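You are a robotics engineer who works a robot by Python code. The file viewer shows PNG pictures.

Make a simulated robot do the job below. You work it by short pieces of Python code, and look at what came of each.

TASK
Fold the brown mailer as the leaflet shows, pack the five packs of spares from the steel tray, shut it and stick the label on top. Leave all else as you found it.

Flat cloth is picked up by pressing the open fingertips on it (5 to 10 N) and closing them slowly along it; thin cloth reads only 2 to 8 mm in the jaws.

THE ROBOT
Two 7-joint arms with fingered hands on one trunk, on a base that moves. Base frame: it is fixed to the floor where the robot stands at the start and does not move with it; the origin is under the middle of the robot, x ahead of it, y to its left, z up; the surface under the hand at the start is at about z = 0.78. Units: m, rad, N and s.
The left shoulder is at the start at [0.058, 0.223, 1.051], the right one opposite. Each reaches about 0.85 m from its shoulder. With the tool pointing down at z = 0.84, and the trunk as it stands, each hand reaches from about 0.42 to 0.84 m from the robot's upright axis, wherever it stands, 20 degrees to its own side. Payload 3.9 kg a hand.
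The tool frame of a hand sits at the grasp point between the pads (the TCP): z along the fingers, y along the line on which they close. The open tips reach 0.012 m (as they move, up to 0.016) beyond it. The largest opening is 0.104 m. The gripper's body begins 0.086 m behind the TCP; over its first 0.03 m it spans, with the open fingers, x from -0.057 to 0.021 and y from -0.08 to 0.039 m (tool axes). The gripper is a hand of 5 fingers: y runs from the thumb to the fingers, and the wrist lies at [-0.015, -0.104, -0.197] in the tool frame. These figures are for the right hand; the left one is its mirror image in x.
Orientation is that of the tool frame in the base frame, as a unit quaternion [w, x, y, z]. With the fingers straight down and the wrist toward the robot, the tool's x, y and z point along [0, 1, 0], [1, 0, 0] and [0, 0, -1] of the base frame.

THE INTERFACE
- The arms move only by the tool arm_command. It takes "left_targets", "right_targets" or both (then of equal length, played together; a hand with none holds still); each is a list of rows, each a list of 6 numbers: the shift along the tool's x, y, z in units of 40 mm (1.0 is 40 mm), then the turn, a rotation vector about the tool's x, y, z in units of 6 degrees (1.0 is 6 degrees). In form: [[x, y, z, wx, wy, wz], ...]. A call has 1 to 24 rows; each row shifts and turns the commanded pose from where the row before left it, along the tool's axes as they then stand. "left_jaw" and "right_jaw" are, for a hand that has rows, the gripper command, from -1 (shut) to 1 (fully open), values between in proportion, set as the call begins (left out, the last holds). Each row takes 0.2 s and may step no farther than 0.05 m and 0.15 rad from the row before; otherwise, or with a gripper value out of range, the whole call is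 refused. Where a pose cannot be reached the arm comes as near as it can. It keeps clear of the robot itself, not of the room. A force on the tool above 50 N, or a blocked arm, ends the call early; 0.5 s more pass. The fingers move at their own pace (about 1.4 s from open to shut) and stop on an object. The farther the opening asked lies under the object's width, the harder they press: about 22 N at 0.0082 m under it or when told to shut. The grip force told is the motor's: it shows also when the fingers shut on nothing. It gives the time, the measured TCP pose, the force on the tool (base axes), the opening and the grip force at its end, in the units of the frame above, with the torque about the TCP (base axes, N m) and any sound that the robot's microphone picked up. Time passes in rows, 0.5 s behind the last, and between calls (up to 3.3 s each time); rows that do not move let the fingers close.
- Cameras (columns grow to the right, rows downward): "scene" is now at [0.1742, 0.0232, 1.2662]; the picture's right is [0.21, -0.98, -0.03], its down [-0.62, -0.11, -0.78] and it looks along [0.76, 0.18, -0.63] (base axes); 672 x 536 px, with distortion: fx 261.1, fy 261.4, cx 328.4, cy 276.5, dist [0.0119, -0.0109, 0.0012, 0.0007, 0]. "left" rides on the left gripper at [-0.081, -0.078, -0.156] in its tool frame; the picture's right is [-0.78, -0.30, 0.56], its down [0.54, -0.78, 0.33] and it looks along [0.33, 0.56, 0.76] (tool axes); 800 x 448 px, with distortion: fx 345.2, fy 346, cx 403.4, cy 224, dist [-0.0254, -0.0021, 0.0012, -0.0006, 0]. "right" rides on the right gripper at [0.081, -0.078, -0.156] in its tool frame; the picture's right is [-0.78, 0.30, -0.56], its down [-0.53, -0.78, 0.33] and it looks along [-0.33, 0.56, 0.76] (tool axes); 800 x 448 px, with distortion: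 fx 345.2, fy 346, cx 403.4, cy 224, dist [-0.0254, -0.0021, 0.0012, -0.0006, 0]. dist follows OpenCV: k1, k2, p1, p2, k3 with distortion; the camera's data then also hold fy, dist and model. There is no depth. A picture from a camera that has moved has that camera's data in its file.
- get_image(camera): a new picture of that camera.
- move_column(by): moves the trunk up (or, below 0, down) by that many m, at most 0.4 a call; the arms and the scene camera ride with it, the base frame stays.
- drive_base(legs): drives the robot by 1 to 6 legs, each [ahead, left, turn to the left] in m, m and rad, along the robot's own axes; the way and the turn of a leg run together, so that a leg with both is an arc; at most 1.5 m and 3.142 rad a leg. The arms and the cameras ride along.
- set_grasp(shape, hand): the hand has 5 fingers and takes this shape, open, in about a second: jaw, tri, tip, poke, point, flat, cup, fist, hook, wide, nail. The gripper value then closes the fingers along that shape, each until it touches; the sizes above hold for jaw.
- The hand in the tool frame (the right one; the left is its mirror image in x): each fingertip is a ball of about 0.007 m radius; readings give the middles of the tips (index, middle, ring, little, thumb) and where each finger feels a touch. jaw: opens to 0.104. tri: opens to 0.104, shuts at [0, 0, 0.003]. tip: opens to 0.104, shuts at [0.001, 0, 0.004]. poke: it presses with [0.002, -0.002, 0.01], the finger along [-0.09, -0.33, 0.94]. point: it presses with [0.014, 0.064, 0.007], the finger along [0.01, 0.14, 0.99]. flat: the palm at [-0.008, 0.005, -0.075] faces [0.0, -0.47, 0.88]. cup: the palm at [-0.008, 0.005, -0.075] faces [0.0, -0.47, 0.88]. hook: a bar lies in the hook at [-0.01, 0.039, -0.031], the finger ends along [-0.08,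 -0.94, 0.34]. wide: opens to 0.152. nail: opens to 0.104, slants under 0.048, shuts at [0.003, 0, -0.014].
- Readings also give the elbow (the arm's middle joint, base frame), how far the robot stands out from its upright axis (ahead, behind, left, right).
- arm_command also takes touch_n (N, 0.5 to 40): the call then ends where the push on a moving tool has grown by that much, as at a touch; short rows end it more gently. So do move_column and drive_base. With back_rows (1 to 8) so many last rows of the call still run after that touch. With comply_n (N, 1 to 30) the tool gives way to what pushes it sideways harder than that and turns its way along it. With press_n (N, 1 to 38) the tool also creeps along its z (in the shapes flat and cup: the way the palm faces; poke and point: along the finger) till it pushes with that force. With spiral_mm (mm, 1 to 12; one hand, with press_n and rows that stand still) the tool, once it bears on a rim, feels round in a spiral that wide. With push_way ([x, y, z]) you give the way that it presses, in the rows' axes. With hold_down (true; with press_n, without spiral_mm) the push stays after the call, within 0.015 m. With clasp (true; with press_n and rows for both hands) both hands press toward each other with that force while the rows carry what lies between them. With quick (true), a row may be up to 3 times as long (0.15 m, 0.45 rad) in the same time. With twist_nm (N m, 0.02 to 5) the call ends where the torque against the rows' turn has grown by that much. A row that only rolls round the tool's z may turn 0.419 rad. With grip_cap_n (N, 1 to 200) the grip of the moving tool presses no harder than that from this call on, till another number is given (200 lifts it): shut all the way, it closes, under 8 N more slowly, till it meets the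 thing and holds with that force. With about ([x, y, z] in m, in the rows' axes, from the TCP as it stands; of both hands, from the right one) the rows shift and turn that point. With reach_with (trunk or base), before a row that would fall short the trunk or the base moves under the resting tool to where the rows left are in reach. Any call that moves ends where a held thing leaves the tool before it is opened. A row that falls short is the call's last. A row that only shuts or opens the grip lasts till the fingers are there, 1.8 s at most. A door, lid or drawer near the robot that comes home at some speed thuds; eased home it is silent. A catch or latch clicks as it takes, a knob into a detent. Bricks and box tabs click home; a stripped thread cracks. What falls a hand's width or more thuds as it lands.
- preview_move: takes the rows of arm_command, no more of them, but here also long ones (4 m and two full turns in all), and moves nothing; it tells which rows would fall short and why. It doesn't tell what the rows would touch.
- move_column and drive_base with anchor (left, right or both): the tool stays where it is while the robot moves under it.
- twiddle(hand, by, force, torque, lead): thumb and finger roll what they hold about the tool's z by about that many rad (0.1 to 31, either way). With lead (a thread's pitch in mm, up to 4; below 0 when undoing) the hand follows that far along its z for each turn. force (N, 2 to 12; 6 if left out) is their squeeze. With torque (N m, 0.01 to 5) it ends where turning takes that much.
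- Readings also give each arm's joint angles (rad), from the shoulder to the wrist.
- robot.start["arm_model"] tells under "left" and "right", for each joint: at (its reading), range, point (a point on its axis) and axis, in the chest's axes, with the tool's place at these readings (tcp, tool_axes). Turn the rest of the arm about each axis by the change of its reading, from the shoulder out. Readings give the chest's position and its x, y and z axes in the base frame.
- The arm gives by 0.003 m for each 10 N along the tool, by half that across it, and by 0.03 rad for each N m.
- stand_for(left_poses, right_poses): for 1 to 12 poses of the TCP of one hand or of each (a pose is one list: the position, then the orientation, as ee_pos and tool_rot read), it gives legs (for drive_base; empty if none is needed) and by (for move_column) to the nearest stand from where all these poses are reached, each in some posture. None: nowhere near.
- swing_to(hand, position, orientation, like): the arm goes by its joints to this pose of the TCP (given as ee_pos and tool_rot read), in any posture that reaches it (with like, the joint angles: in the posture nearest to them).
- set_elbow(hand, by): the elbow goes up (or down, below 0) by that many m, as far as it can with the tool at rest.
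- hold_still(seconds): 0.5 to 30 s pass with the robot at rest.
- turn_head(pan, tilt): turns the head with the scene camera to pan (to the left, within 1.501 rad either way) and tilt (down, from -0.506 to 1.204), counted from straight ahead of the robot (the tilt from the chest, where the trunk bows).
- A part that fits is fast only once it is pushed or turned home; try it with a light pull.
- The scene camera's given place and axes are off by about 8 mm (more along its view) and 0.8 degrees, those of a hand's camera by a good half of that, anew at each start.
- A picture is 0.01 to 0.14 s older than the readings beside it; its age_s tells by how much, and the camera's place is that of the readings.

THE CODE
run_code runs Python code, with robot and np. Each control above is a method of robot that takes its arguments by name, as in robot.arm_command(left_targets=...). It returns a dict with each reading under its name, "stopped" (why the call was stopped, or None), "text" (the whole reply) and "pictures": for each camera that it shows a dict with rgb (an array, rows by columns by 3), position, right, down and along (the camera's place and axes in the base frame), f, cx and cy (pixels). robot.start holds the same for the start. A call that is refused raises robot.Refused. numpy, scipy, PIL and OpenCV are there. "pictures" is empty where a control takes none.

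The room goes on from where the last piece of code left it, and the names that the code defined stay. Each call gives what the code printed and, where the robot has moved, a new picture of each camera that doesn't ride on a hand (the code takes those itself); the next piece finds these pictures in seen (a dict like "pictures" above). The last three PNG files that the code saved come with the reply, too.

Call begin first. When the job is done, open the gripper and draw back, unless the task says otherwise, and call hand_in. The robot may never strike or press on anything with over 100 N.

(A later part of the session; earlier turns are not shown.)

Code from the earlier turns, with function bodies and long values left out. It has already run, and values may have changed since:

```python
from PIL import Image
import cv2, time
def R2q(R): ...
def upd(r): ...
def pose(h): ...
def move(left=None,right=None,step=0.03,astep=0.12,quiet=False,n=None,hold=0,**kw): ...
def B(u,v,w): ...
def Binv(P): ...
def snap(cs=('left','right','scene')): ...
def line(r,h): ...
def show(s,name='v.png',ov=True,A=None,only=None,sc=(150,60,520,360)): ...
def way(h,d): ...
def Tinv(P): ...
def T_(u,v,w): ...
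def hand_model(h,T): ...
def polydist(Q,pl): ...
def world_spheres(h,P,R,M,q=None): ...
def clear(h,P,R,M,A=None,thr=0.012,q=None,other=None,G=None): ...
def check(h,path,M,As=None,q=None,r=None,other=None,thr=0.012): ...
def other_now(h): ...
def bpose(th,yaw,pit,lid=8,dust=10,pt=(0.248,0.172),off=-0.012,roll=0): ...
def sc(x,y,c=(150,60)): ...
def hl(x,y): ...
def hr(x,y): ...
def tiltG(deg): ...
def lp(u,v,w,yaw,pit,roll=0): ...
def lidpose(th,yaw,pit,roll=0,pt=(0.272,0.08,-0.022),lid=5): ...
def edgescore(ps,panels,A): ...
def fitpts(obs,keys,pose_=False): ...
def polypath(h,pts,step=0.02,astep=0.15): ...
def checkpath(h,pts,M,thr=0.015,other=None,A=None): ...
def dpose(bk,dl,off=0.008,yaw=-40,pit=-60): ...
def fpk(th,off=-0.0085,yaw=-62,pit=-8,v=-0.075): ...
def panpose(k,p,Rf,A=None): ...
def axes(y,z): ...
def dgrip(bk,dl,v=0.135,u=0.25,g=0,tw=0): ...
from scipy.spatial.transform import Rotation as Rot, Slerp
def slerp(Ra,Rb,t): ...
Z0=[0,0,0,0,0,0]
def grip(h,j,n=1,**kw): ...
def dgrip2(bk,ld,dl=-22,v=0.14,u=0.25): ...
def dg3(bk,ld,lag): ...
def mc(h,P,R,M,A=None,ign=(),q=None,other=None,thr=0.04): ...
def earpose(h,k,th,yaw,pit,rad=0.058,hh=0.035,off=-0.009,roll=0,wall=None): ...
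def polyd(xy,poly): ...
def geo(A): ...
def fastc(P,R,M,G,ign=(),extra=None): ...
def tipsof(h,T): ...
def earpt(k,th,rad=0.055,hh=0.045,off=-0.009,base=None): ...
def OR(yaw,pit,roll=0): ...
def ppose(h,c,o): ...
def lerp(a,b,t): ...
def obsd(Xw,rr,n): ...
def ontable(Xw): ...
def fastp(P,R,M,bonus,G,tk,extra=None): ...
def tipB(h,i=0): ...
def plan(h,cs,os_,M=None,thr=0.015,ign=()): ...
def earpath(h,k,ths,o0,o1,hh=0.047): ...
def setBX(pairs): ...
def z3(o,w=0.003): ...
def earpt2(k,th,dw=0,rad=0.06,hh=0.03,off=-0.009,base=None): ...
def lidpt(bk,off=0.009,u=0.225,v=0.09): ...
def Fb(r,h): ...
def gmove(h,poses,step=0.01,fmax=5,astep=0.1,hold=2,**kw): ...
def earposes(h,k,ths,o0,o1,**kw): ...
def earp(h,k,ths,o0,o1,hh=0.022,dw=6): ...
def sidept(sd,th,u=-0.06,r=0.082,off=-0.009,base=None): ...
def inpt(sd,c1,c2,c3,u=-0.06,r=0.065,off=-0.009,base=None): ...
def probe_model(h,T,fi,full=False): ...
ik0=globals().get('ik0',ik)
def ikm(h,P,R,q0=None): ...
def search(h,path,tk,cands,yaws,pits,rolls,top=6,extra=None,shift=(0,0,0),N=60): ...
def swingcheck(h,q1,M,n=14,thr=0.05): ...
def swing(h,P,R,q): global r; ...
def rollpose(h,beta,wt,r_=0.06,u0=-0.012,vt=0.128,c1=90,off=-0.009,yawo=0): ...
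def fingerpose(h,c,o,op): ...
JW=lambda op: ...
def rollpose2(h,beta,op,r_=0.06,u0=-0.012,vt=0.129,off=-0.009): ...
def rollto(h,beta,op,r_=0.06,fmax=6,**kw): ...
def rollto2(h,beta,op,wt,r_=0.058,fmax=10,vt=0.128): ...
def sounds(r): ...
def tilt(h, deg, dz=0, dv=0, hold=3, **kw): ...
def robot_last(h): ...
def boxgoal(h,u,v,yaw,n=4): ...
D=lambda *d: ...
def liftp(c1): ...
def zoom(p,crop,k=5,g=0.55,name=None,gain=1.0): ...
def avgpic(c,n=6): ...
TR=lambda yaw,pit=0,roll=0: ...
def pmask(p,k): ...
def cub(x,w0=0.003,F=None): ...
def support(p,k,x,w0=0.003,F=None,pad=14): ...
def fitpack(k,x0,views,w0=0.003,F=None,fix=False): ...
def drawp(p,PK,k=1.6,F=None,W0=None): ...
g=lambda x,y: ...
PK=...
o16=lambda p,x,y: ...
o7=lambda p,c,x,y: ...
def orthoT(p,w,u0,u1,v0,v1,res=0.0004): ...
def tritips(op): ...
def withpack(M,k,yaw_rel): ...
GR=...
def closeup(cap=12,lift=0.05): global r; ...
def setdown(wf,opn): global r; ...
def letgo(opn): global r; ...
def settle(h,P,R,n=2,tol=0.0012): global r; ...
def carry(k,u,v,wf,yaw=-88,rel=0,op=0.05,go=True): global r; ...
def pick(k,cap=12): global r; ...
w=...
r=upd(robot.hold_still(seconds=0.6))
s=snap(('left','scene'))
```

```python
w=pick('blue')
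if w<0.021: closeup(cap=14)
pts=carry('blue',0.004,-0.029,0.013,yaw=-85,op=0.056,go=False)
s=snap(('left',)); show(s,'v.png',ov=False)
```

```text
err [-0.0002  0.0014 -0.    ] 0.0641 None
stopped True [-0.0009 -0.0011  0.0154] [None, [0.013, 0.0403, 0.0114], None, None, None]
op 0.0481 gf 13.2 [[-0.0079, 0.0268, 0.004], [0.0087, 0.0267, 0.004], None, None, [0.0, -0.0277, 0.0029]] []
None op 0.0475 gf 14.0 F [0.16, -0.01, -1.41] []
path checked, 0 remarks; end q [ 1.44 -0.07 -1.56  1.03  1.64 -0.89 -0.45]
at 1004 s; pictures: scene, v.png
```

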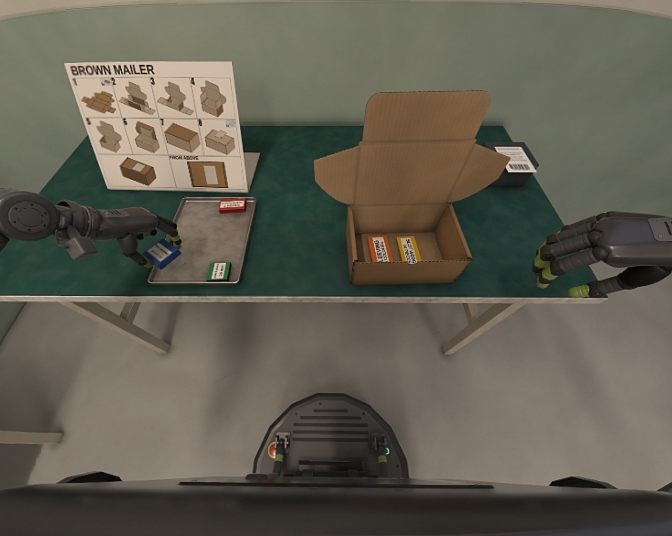

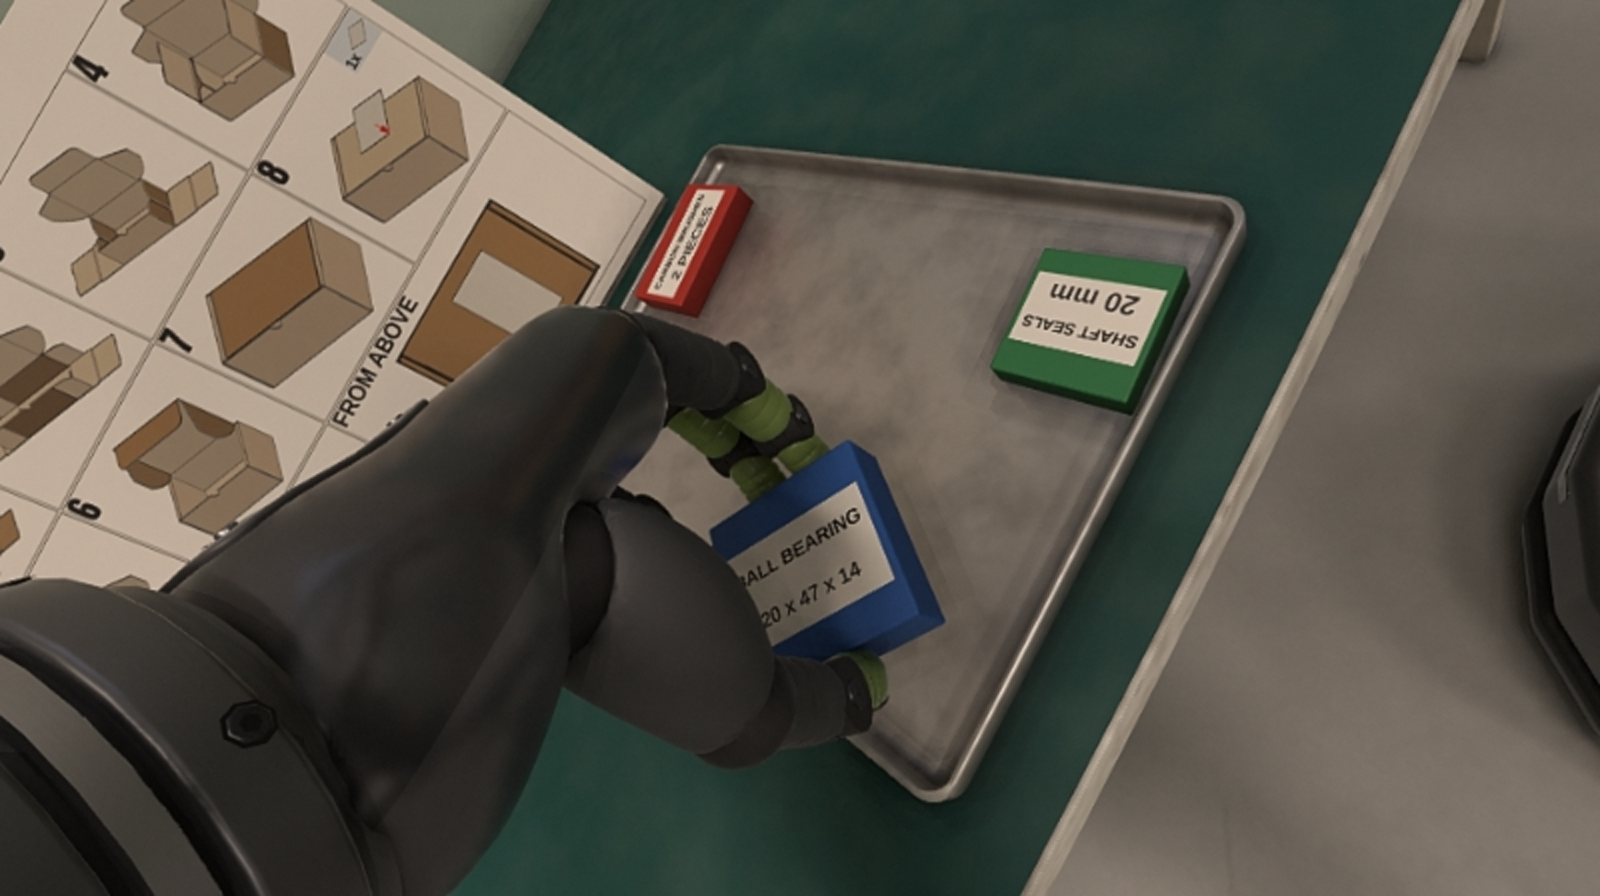

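```python
def setdown(wf,opn=None):
    global r
    P,R=pose('left'); b=Binv(P)
    r=move(left=[(B(b[0],b[1],wf+0.007),R)],step=0.004,touch_n=2,quiet=True,hold=2); w=Binv(pose('left')[0])[2]; print('touch',bool(r['stopped']),round(w,4),r['left_opening'],Fb(r,'left').round(1))
    return bool(r['stopped']) or Fb(r,'left')[2]>0.8,w
pts=carry('blue',0.005,-0.029,0.013,yaw=-86,op=0.056)
if not r['stopped']:
    ok,w=setdown(0.013)
    if ok and w<0.033:
        letgo(0.064)
        w=pick('green')
        if w<0.018: closeup()
s=snap(('left','scene')); show(s,'v.png',sc=(150,60,520,360))
```

```text
path checked, 0 remarks; end q [ 1.44 -0.08 -1.55  1.01  1.66 -0.89 -0.49]
None 0.0475 [] [ 0.0004  0.0007 -0.0003]
None 0.0475 [] [ 0.0046 -0.0287  0.043 ]
touch True 0.025 0.0479 [ 1.1  0.3 -0.4]
0.0641 []
None []
err [-0.0012  0.0006 -0.0003] 0.0598 None
stopped True [0.0009 0.0006 0.0158] None
op 0.0415 gf 12.2 [[-0.0093, 0.0235, 0.0039], [0.0082, 0.023, 0.0043], None, None, [0.0005, -0.0254, 0.0031]] []
stopped in row 7 (left hand): the held thing left the tool; the commanded pose is now the measured one op 0.0158 gf 0.0 F None []
at 1039 s; pictures: scene, s_v.png, v.png
```

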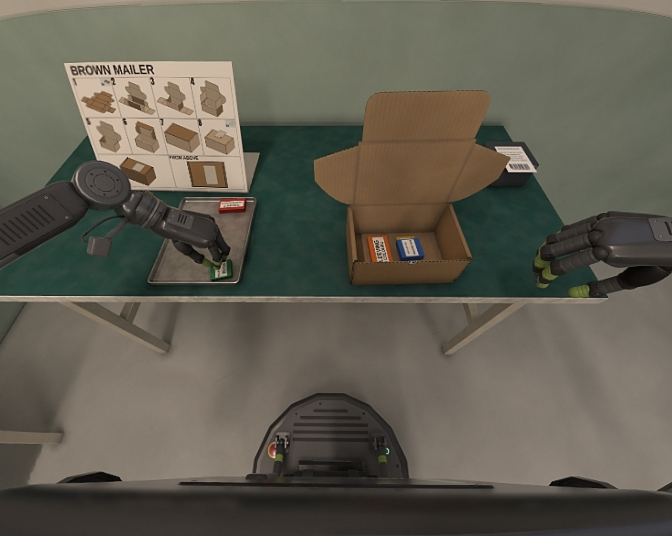

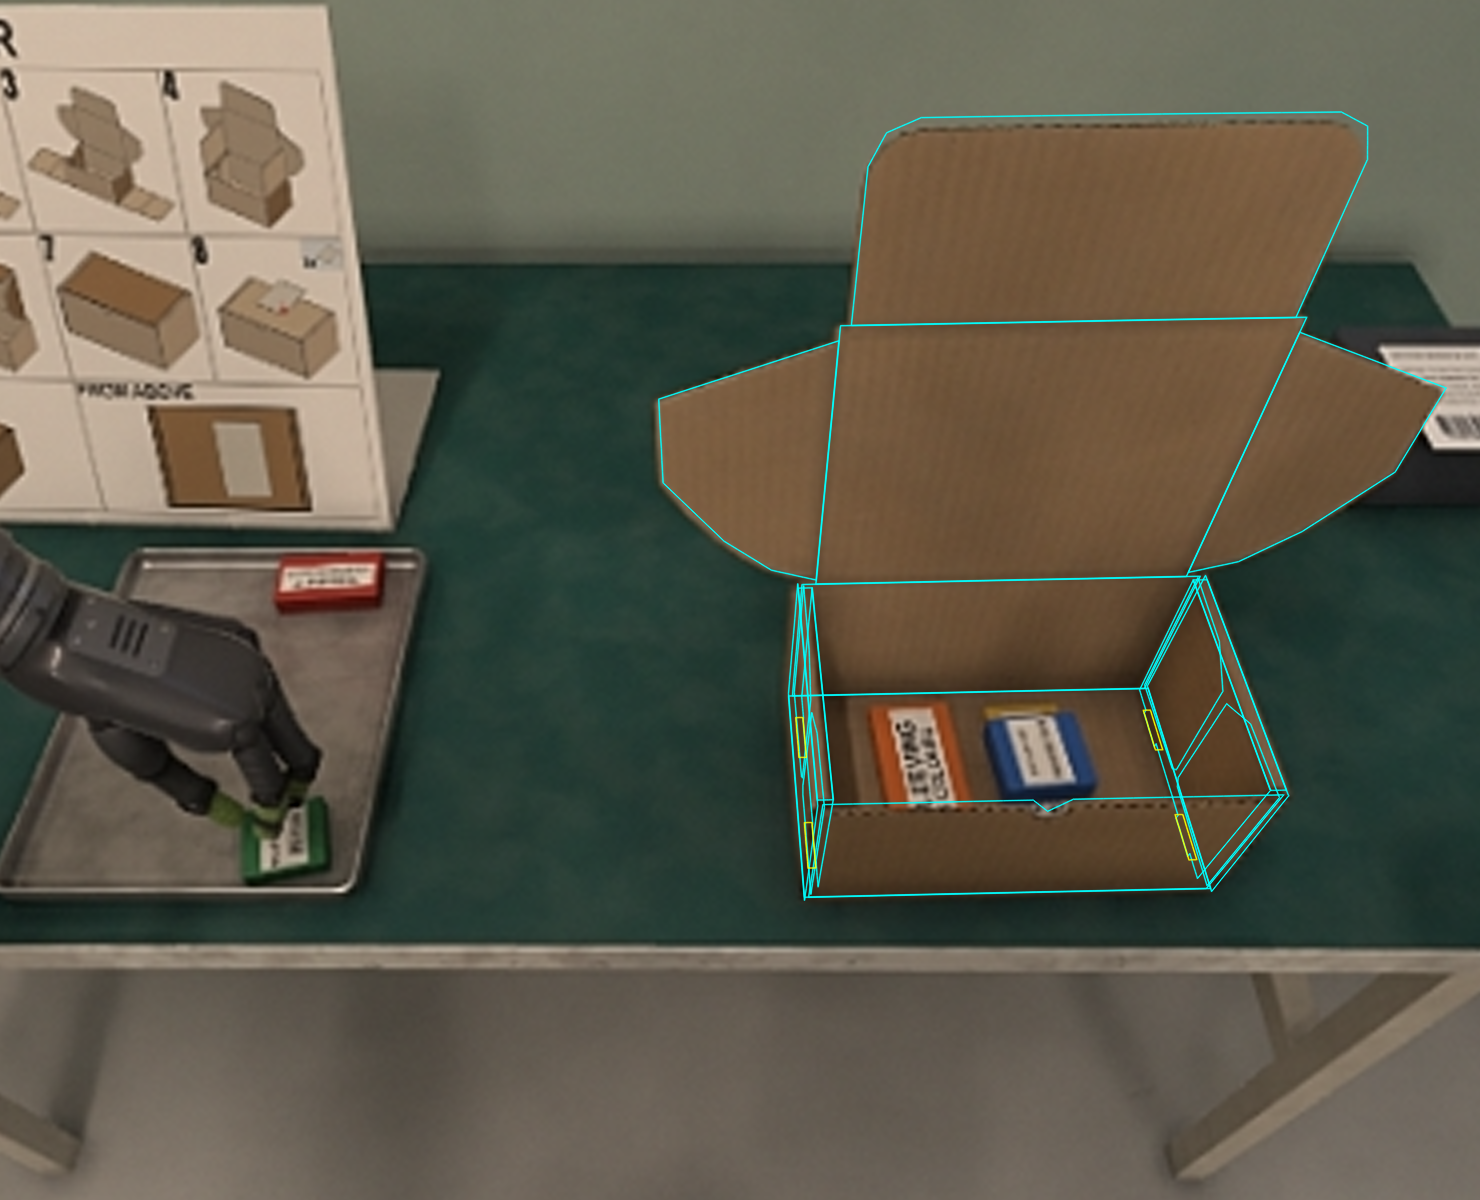

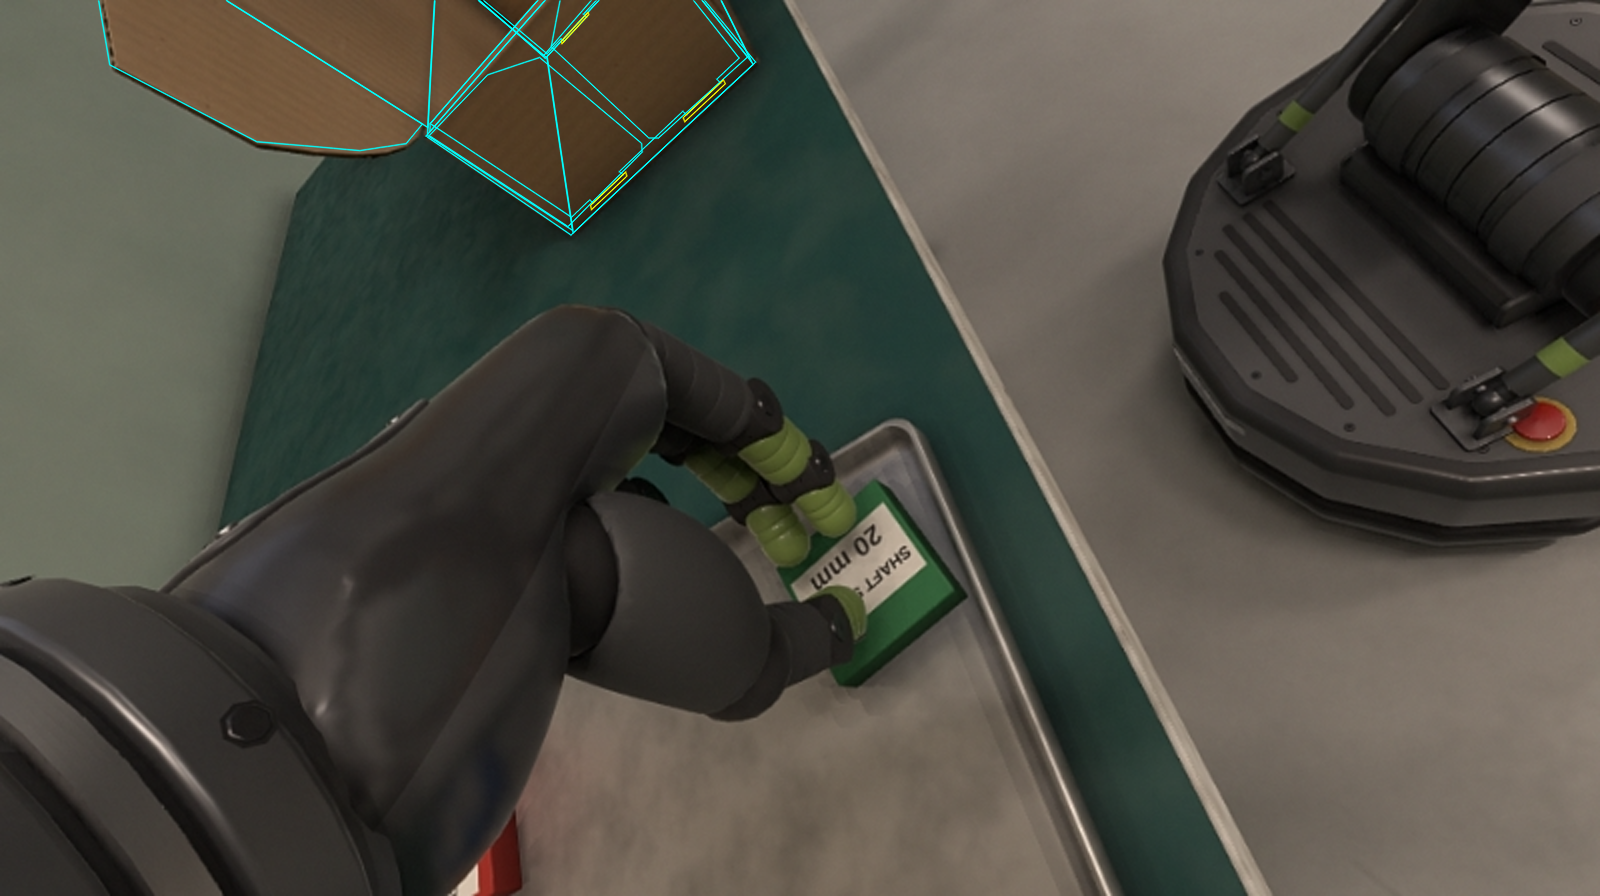

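```python
print(Tinv(pose('left')[0]).round(4))
V2=[]
for P,R in ((T_(0.085,0.47,0.07),TR(-80)),(T_(0.07,0.50,0.06),TR(-20))):
    r=move(left=[(P,R)],step=0.03,hold=2,quiet=True); V2.append(snap(('left',))['left'])
x0=np.array([0.06,0.413,8,0.046,0.046,0.01])
for i in range(2): x0=fitpack('green',x0,V2)
PK['green']=x0
ims=[drawp(p,{'green':x0}) for p in V2]; Image.fromarray(np.vstack(ims)).save('a.png')
im,px=orthoT(V2[0],0.013,0.0,0.14,0.35,0.49,0.0002); Image.fromarray(im).save('b.png')
```

```text
[0.0577 0.4241 0.0503]
green [6.41000e-02 4.17900e-01 1.41878e+01 4.66000e-02 4.72000e-02 6.60000e-03] rms 0.67
green [6.41000e-02 4.17900e-01 1.41878e+01 4.66000e-02 4.72000e-02 6.60000e-03] rms 0.67
at 1043 s; pictures: scene, a.png, b.png
```

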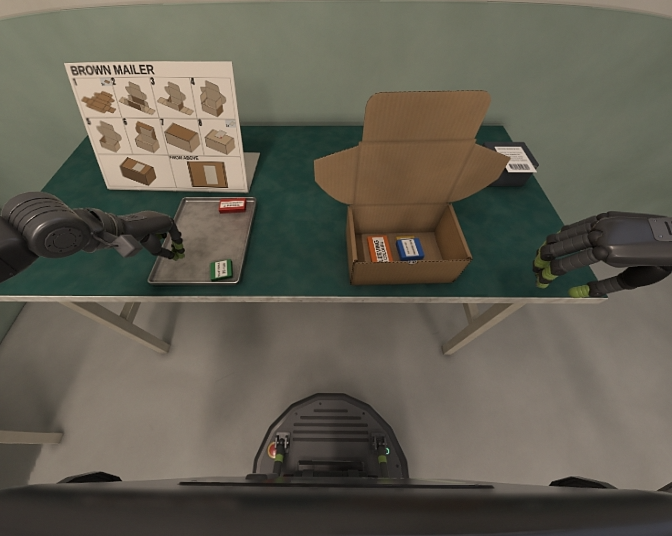

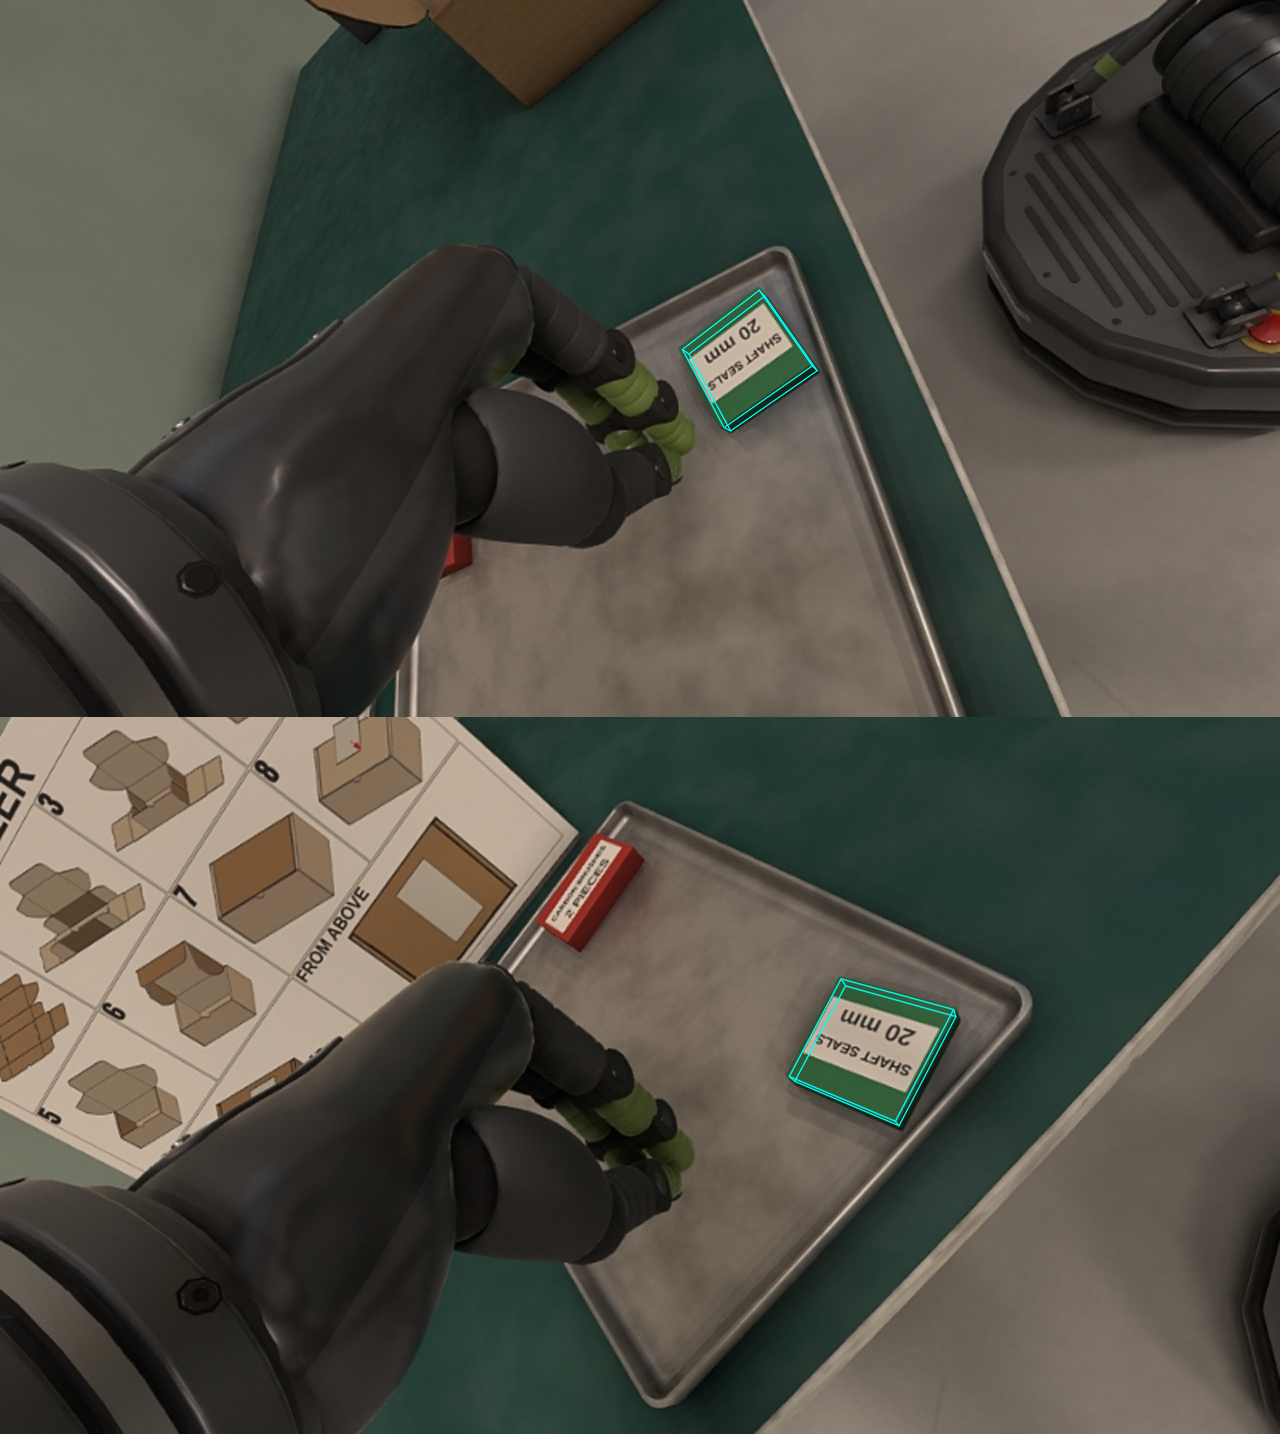

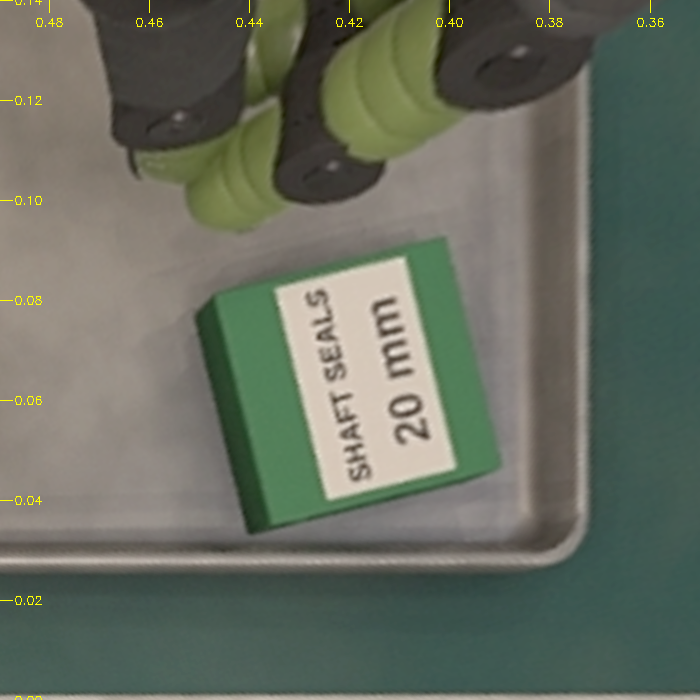

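```python
GR['green']=(-76,0.058,(0.001,0.003))
r=move(left=[(T_(0.066,0.43,0.06),TR(-76))],step=0.03,quiet=True,left_jaw=JW(0.058),grip_cap_n=200,hold=4)
w=pick('green')
if w<0.0175:
    r=upd(robot.arm_command(left_targets=[Z0]*4,press_n=3)); print(Tinv(pose('left')[0]).round(4),r.get('left_touch'),r['left_opening'])
    r=upd(robot.arm_command(left_targets=[Z0]*8,press_n=3,left_jaw=-1,grip_cap_n=7)); print(Tinv(pose('left')[0]).round(4),r.get('left_touch'),r['left_opening'],r['left_finger_force'])
    P,R=pose('left'); r=move(left=[(P+[0,0,0.012],R)],step=0.003,quiet=True,hold=6); print(r['stopped'],r.get('left_touch'),r['left_opening'],r['left_finger_force'])
s=snap(('left',)); show(s,'v.png',ov=False)
```

```text
err [-0.0005  0.0006 -0.0001] 0.0576 [-0.18, 0.21, -0.09]
stopped True [-0.0005  0.0009  0.0162] None
[0.0658 0.4217 0.0162] [None, [0.0117, 0.0348, 0.0121], None, None, None] 0.0569
[0.0652 0.422  0.0161] [[-0.0089, 0.0237, 0.0054], [0.0101, 0.0231, 0.0056], None, None, [0.0006, -0.0256, 0.0045]] 0.0434 7.3
None [[-0.0079, 0.0227, 0.0039], [0.0091, 0.0233, 0.0044], None, None, [0.0002, -0.0247, 0.0034]] 0.0432 7.1
at 1057 s; pictures: scene, v.png
```

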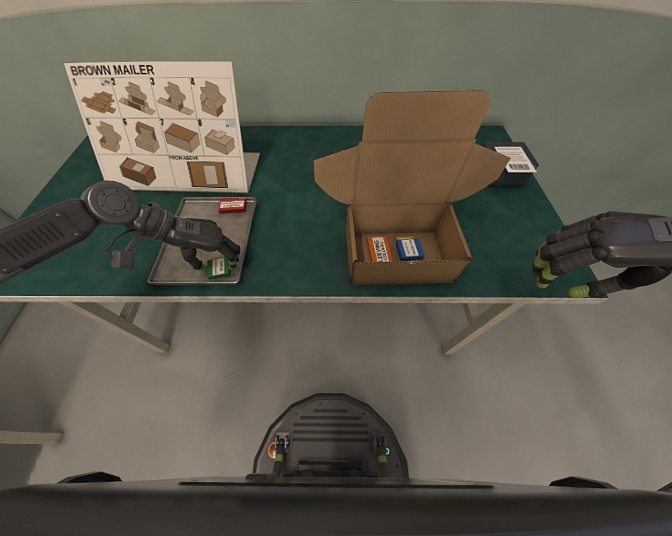

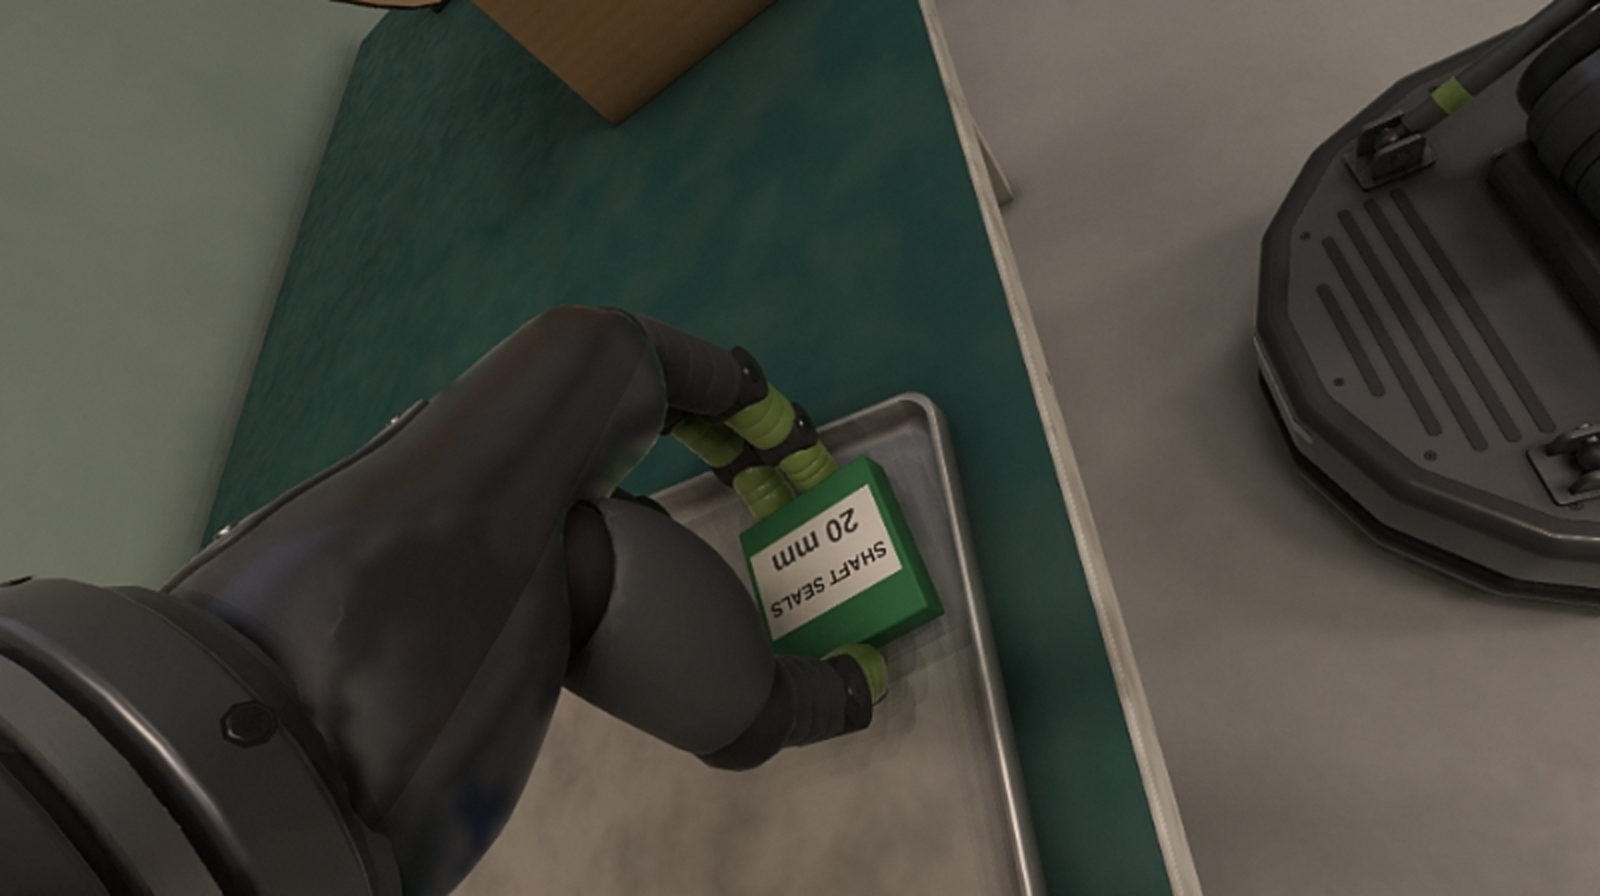

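```python
def inhand(k,p=None):
    p=p or snap(('left',))['left']; m=pmask(p,k); m[:200]=0; m[:,:350]=0; m[:,520:]=0
    n,lab,st,ce=cv2.connectedComponentsWithStats(m); i=1+st[1:,4].argmax(); return st[i],ce[i].round(2)
print(inhand('green',s['left']))
r=upd(robot.hold_still(seconds=5)); print(r['left_opening'],inhand('green'))
P,R=pose('left'); r=move(left=[(P+[0,0,0.012]+D(0.02,0.02,0),R)],step=0.008,quiet=True,hold=3); print(r['stopped'],r['left_opening'],inhand('green'))
r=upd(robot.hold_still(seconds=5)); print(r['left_opening'],inhand('green'))
s=snap(('left',)); show(s,'v.png',ov=False)
```

```text
(array([ 371,  229,   99,  100, 2696], dtype=int32), array([425.04, 285.91]))
0.0432 (array([ 372,  229,   98,  100, 2584], dtype=int32), array([424.69, 286.2 ]))
None 0.0414 (array([ 371,  230,   99,   97, 2459], dtype=int32), array([423.94, 286.49]))
0.043 (array([ 371,  230,   97,   99, 2635], dtype=int32), array([423.72, 286.49]))
at 1068 s; pictures: scene, v.png
```

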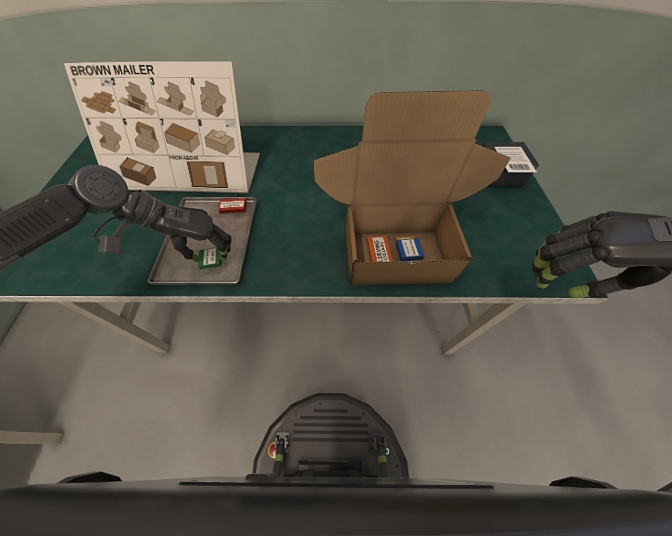

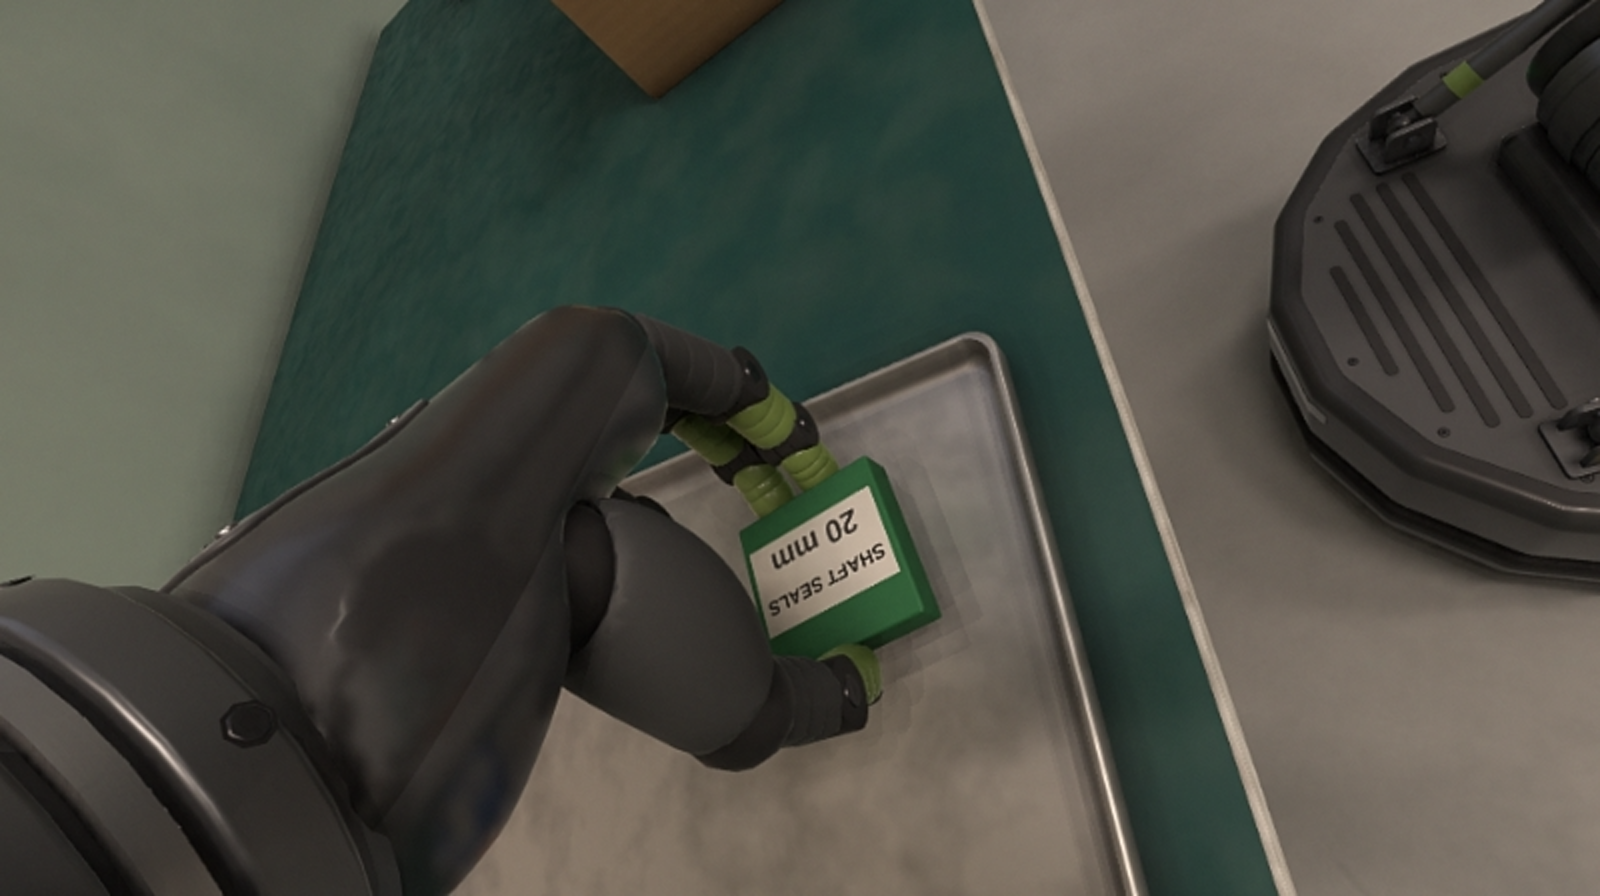

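```python
r=move(left=[(B(-0.015,0.26,0.05),OR(-86,0))],step=0.025,quiet=True); print(r['stopped'],r['left_opening'])
R=OR(-88,0); pts=[(B(-0.02,0.22,0.125),R),(B(-0.026,0.04,0.125),R)]
checkpath('left',pts+[(B(-0.026,0.04,0.03),R)],withpack(hand_model('left',tritips(0.046)),'green',0),thr=0.011)
r=move(left=pts,step=0.02,quiet=True,hold=1); print(r['stopped'],r['left_opening'],sounds(r))
if not r['stopped']:
    r=move(left=[(B(-0.026,0.04,0.045),R)],step=0.02,quiet=True,hold=1); print(r['stopped'],Binv(pose('left')[0]).round(4))
    ok,w=setdown(0.014)
    if ok and w<0.036: letgo(0.06)
s=snap(('left','scene')); show(s,'v.png',sc=(150,60,520,360))
```

```text
None 0.0428
path checked, 0 remarks; end q [ 1.39  0.18 -1.55  1.36  1.56 -0.88 -0.4 ]
None 0.0425 []
None [-0.0277  0.038   0.0447]
touch True 0.0301 0.0427 [-1.2  0.2 -0.1]
0.0608 []
None []
at 1086 s; pictures: scene, s_v.png, v.png
```

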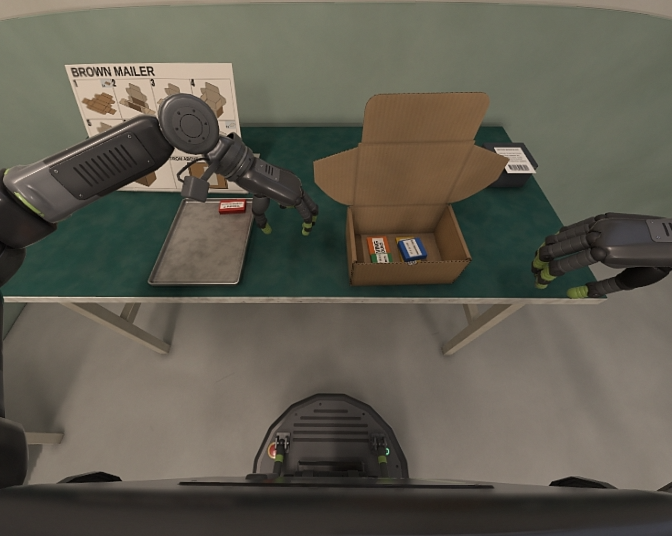

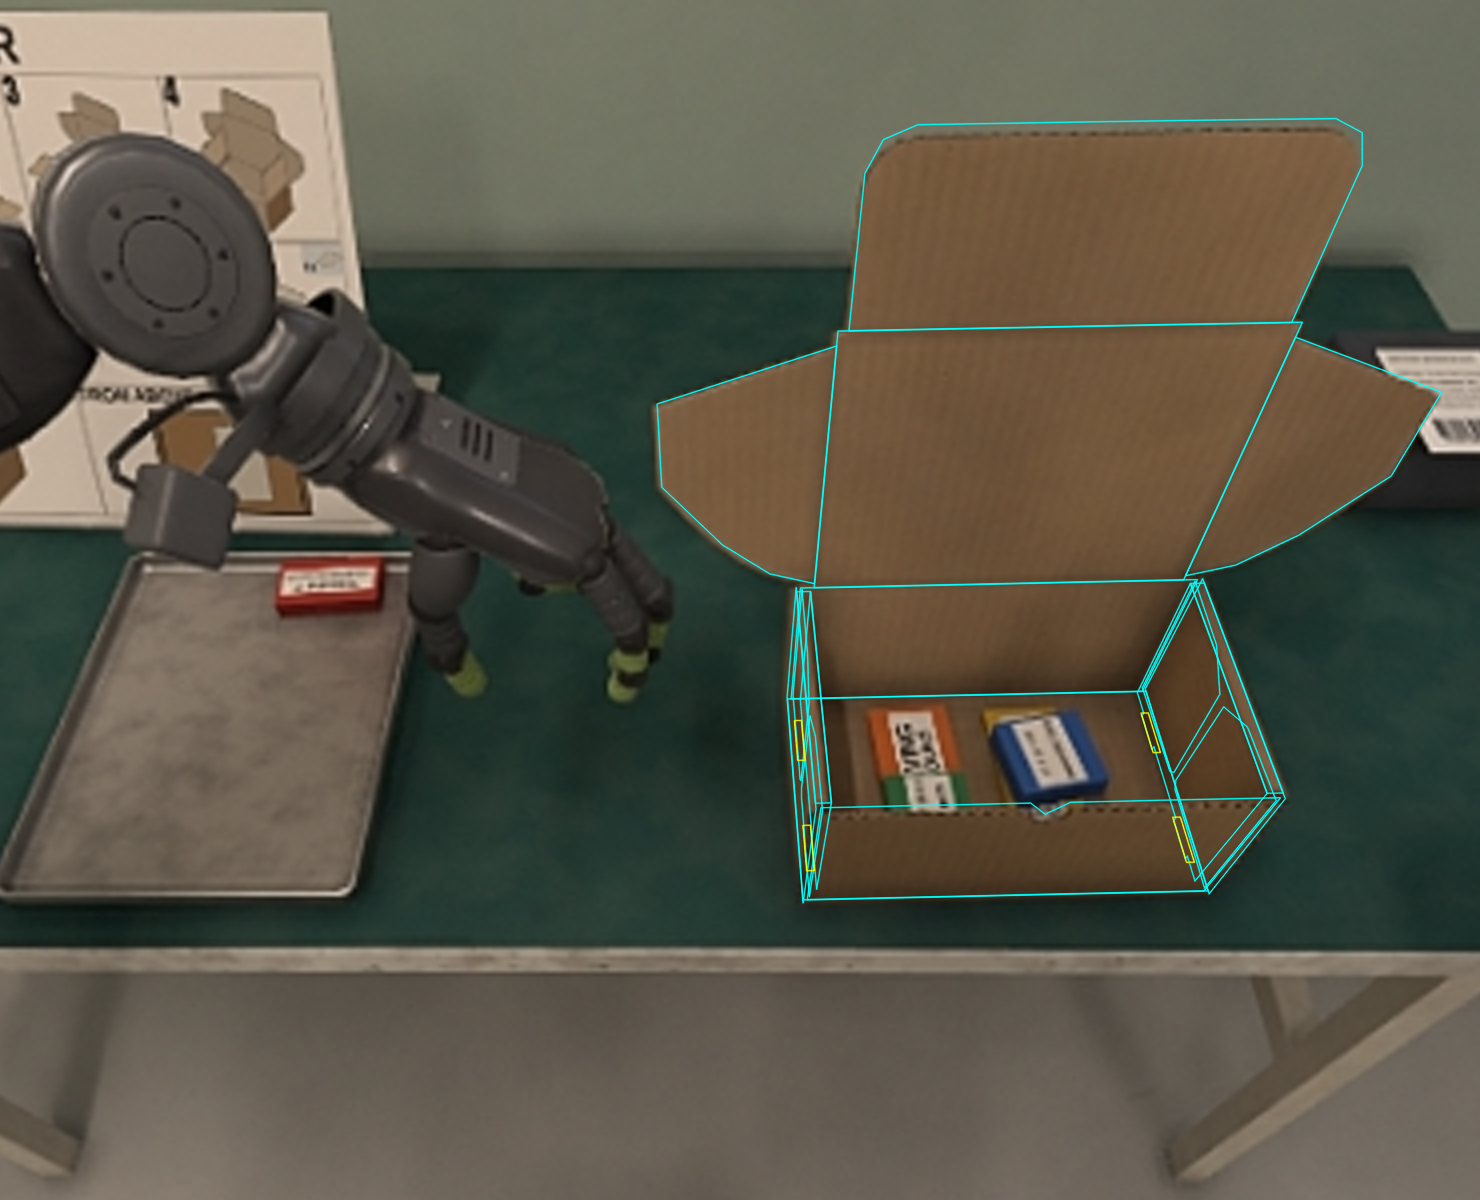

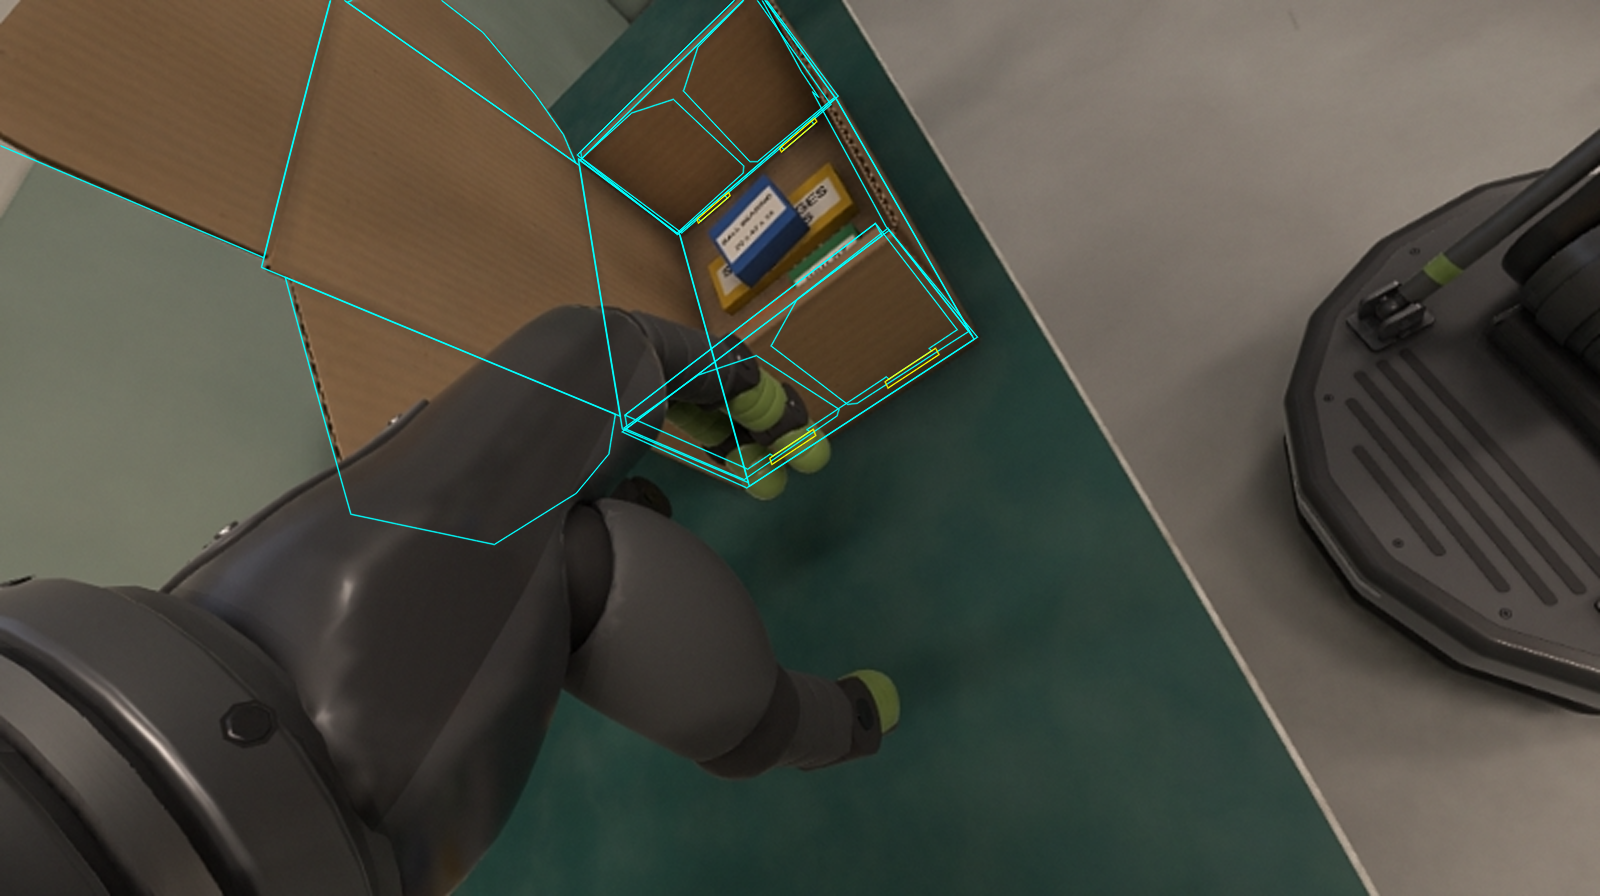

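```python
x=fitpack('blue',np.array([0.008,-0.035,10,0.052,0.052,0.017]),[s['left'],s['scene']],w0=0.0125,F=B,fix=True); BLUE=x
M=withpack(hand_model('left',tritips(0.082)),'red',90)
for yw in (0,10,-20):
  for u in (-0.004,0.003,0.01):
    P=B(u,x[1],0.043); R=OR(yw,0); q,e1,e2=ik0('left',P,R,np.array(r['left_joint angles'])); print(yw,u,q.round(2),round(e1,4),clear('left',P,R,M,q=q,thr=0.016,other=other_now('right')))
for yw in (-88,-80):
    P=B(0.003,0.036,0.028); R=OR(yw,0); print(yw,clear('left',P,R,M,thr=0.016))
for du in (-0.006,-0.009):
  for yw in (-85,-80):
    P=T_(PK['red'][0]+du,PK['red'][1]+0.002,0.016); print(du,yw,clear('left',P,TR(yw),hand_model('left',tritips(0.083)),thr=0.015))
print(robot.stand_for(left_poses=[[*map(float,P),*map(float,R2q(TR(-85)))]])['text'])
```

```text
blue [ 7.4000e-03 -3.6700e-02  9.8666e+00  5.2000e-02  5.2000e-02  1.7000e-02] rms 1.45
0 -0.004 [ 1.37 -0.27 -1.56  1.16  0.64 -1.49  1.51] 0.0 thumb2/front:9 thumb3/front:10 middle1/back:12 thumb1/front:12 middle2/back:13 middle3/back:15 middle1/lid:16
0 0.003 [ 1.38 -0.28 -1.57  1.13  0.65 -1.46  1.5 ] 0.0 middle1/back:5 middle2/back:6 middle3/back:8 middle1/lid:10 middle2/lid:11 index2/back:15 index3/back:15
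0 0.01 [ 1.39 -0.28 -1.57  1.1   0.67 -1.44  1.49] 0.0 middle1/back:-2 middle2/back:-1 middle3/back:1 middle1/lid:4 middle2/lid:7 index2/back:8 index3/back:8
10 -0.004 [ 1.41 -0.34 -1.61  1.07  0.7  -1.55  1.67] 0.0 thumb2/front:10 thumb3/front:11 thumb1/front:13 middle1/back:14 middle2/back:15
10 0.003 [ 1.42 -0.35 -1.62  1.04  0.72 -1.52  1.65] 0.0 middle1/back:7 middle2/back:8 middle3/back:10 middle1/lid:12 middle2/lid:13 index2/back:14 index3/back:14
10 0.01 [ 1.43 -0.35 -1.63  1.01  0.73 -1.5   1.64] 0.0 middle1/back:0 middle2/back:1 middle3/back:3 middle1/lid:6 index2/back:7 index3/back:8 middle2/lid:8
-20 -0.004 [ 1.31 -0.17 -1.48  1.28  0.62 -1.32  1.17] 0.0 thumb2/front:12 middle1/back:12 middle2/back:13 thumb3/front:13 thumb1/front:14 middle3/back:15
-20 0.003 [ 1.32 -0.17 -1.49  1.25  0.63 -1.3   1.15] 0.0 middle1/back:5 middle2/back:6 middle3/back:8 middle1/lid:11 middle2/lid:12
-20 0.01 [ 1.33 -0.17 -1.49  1.22  0.65 -1.28  1.14] 0.0 middle1/back:-2 middle2/back:-1 middle3/back:1 middle1/lid:4 middle2/lid:7 index2/back:14 index3/back:14
-88 thumb2/iL:10 thumb3/iL:11 thumb1/iL:12 thumb3/base:13 middle3/base:14 index3/base:14 pack/base:14
-80 thumb2/iL:11 thumb3/iL:12 thumb1/iL:13 thumb3/base:13 middle3/base:14 index3/base:14 pack/base:14
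-0.006 -85 thumb3/tray:4 thumb3/table:4 little1/leaflet0:8 palm/leaflet1:19
-0.006 -80 thumb3/tray:4 thumb3/table:4 little1/leaflet0:7 palm/leaflet1:18
-0.009 -85 thumb3/tray:4 thumb3/table:4 little1/leaflet0:11 palm/leaflet1:22
-0.009 -80 thumb3/tray:4 thumb3/table:4 little1/leaflet0:10 palm/leaflet1:21
legs: [[0.15, 0.075, 0.0]]
by: 0.0
at 1086 s; pictures: scene
```

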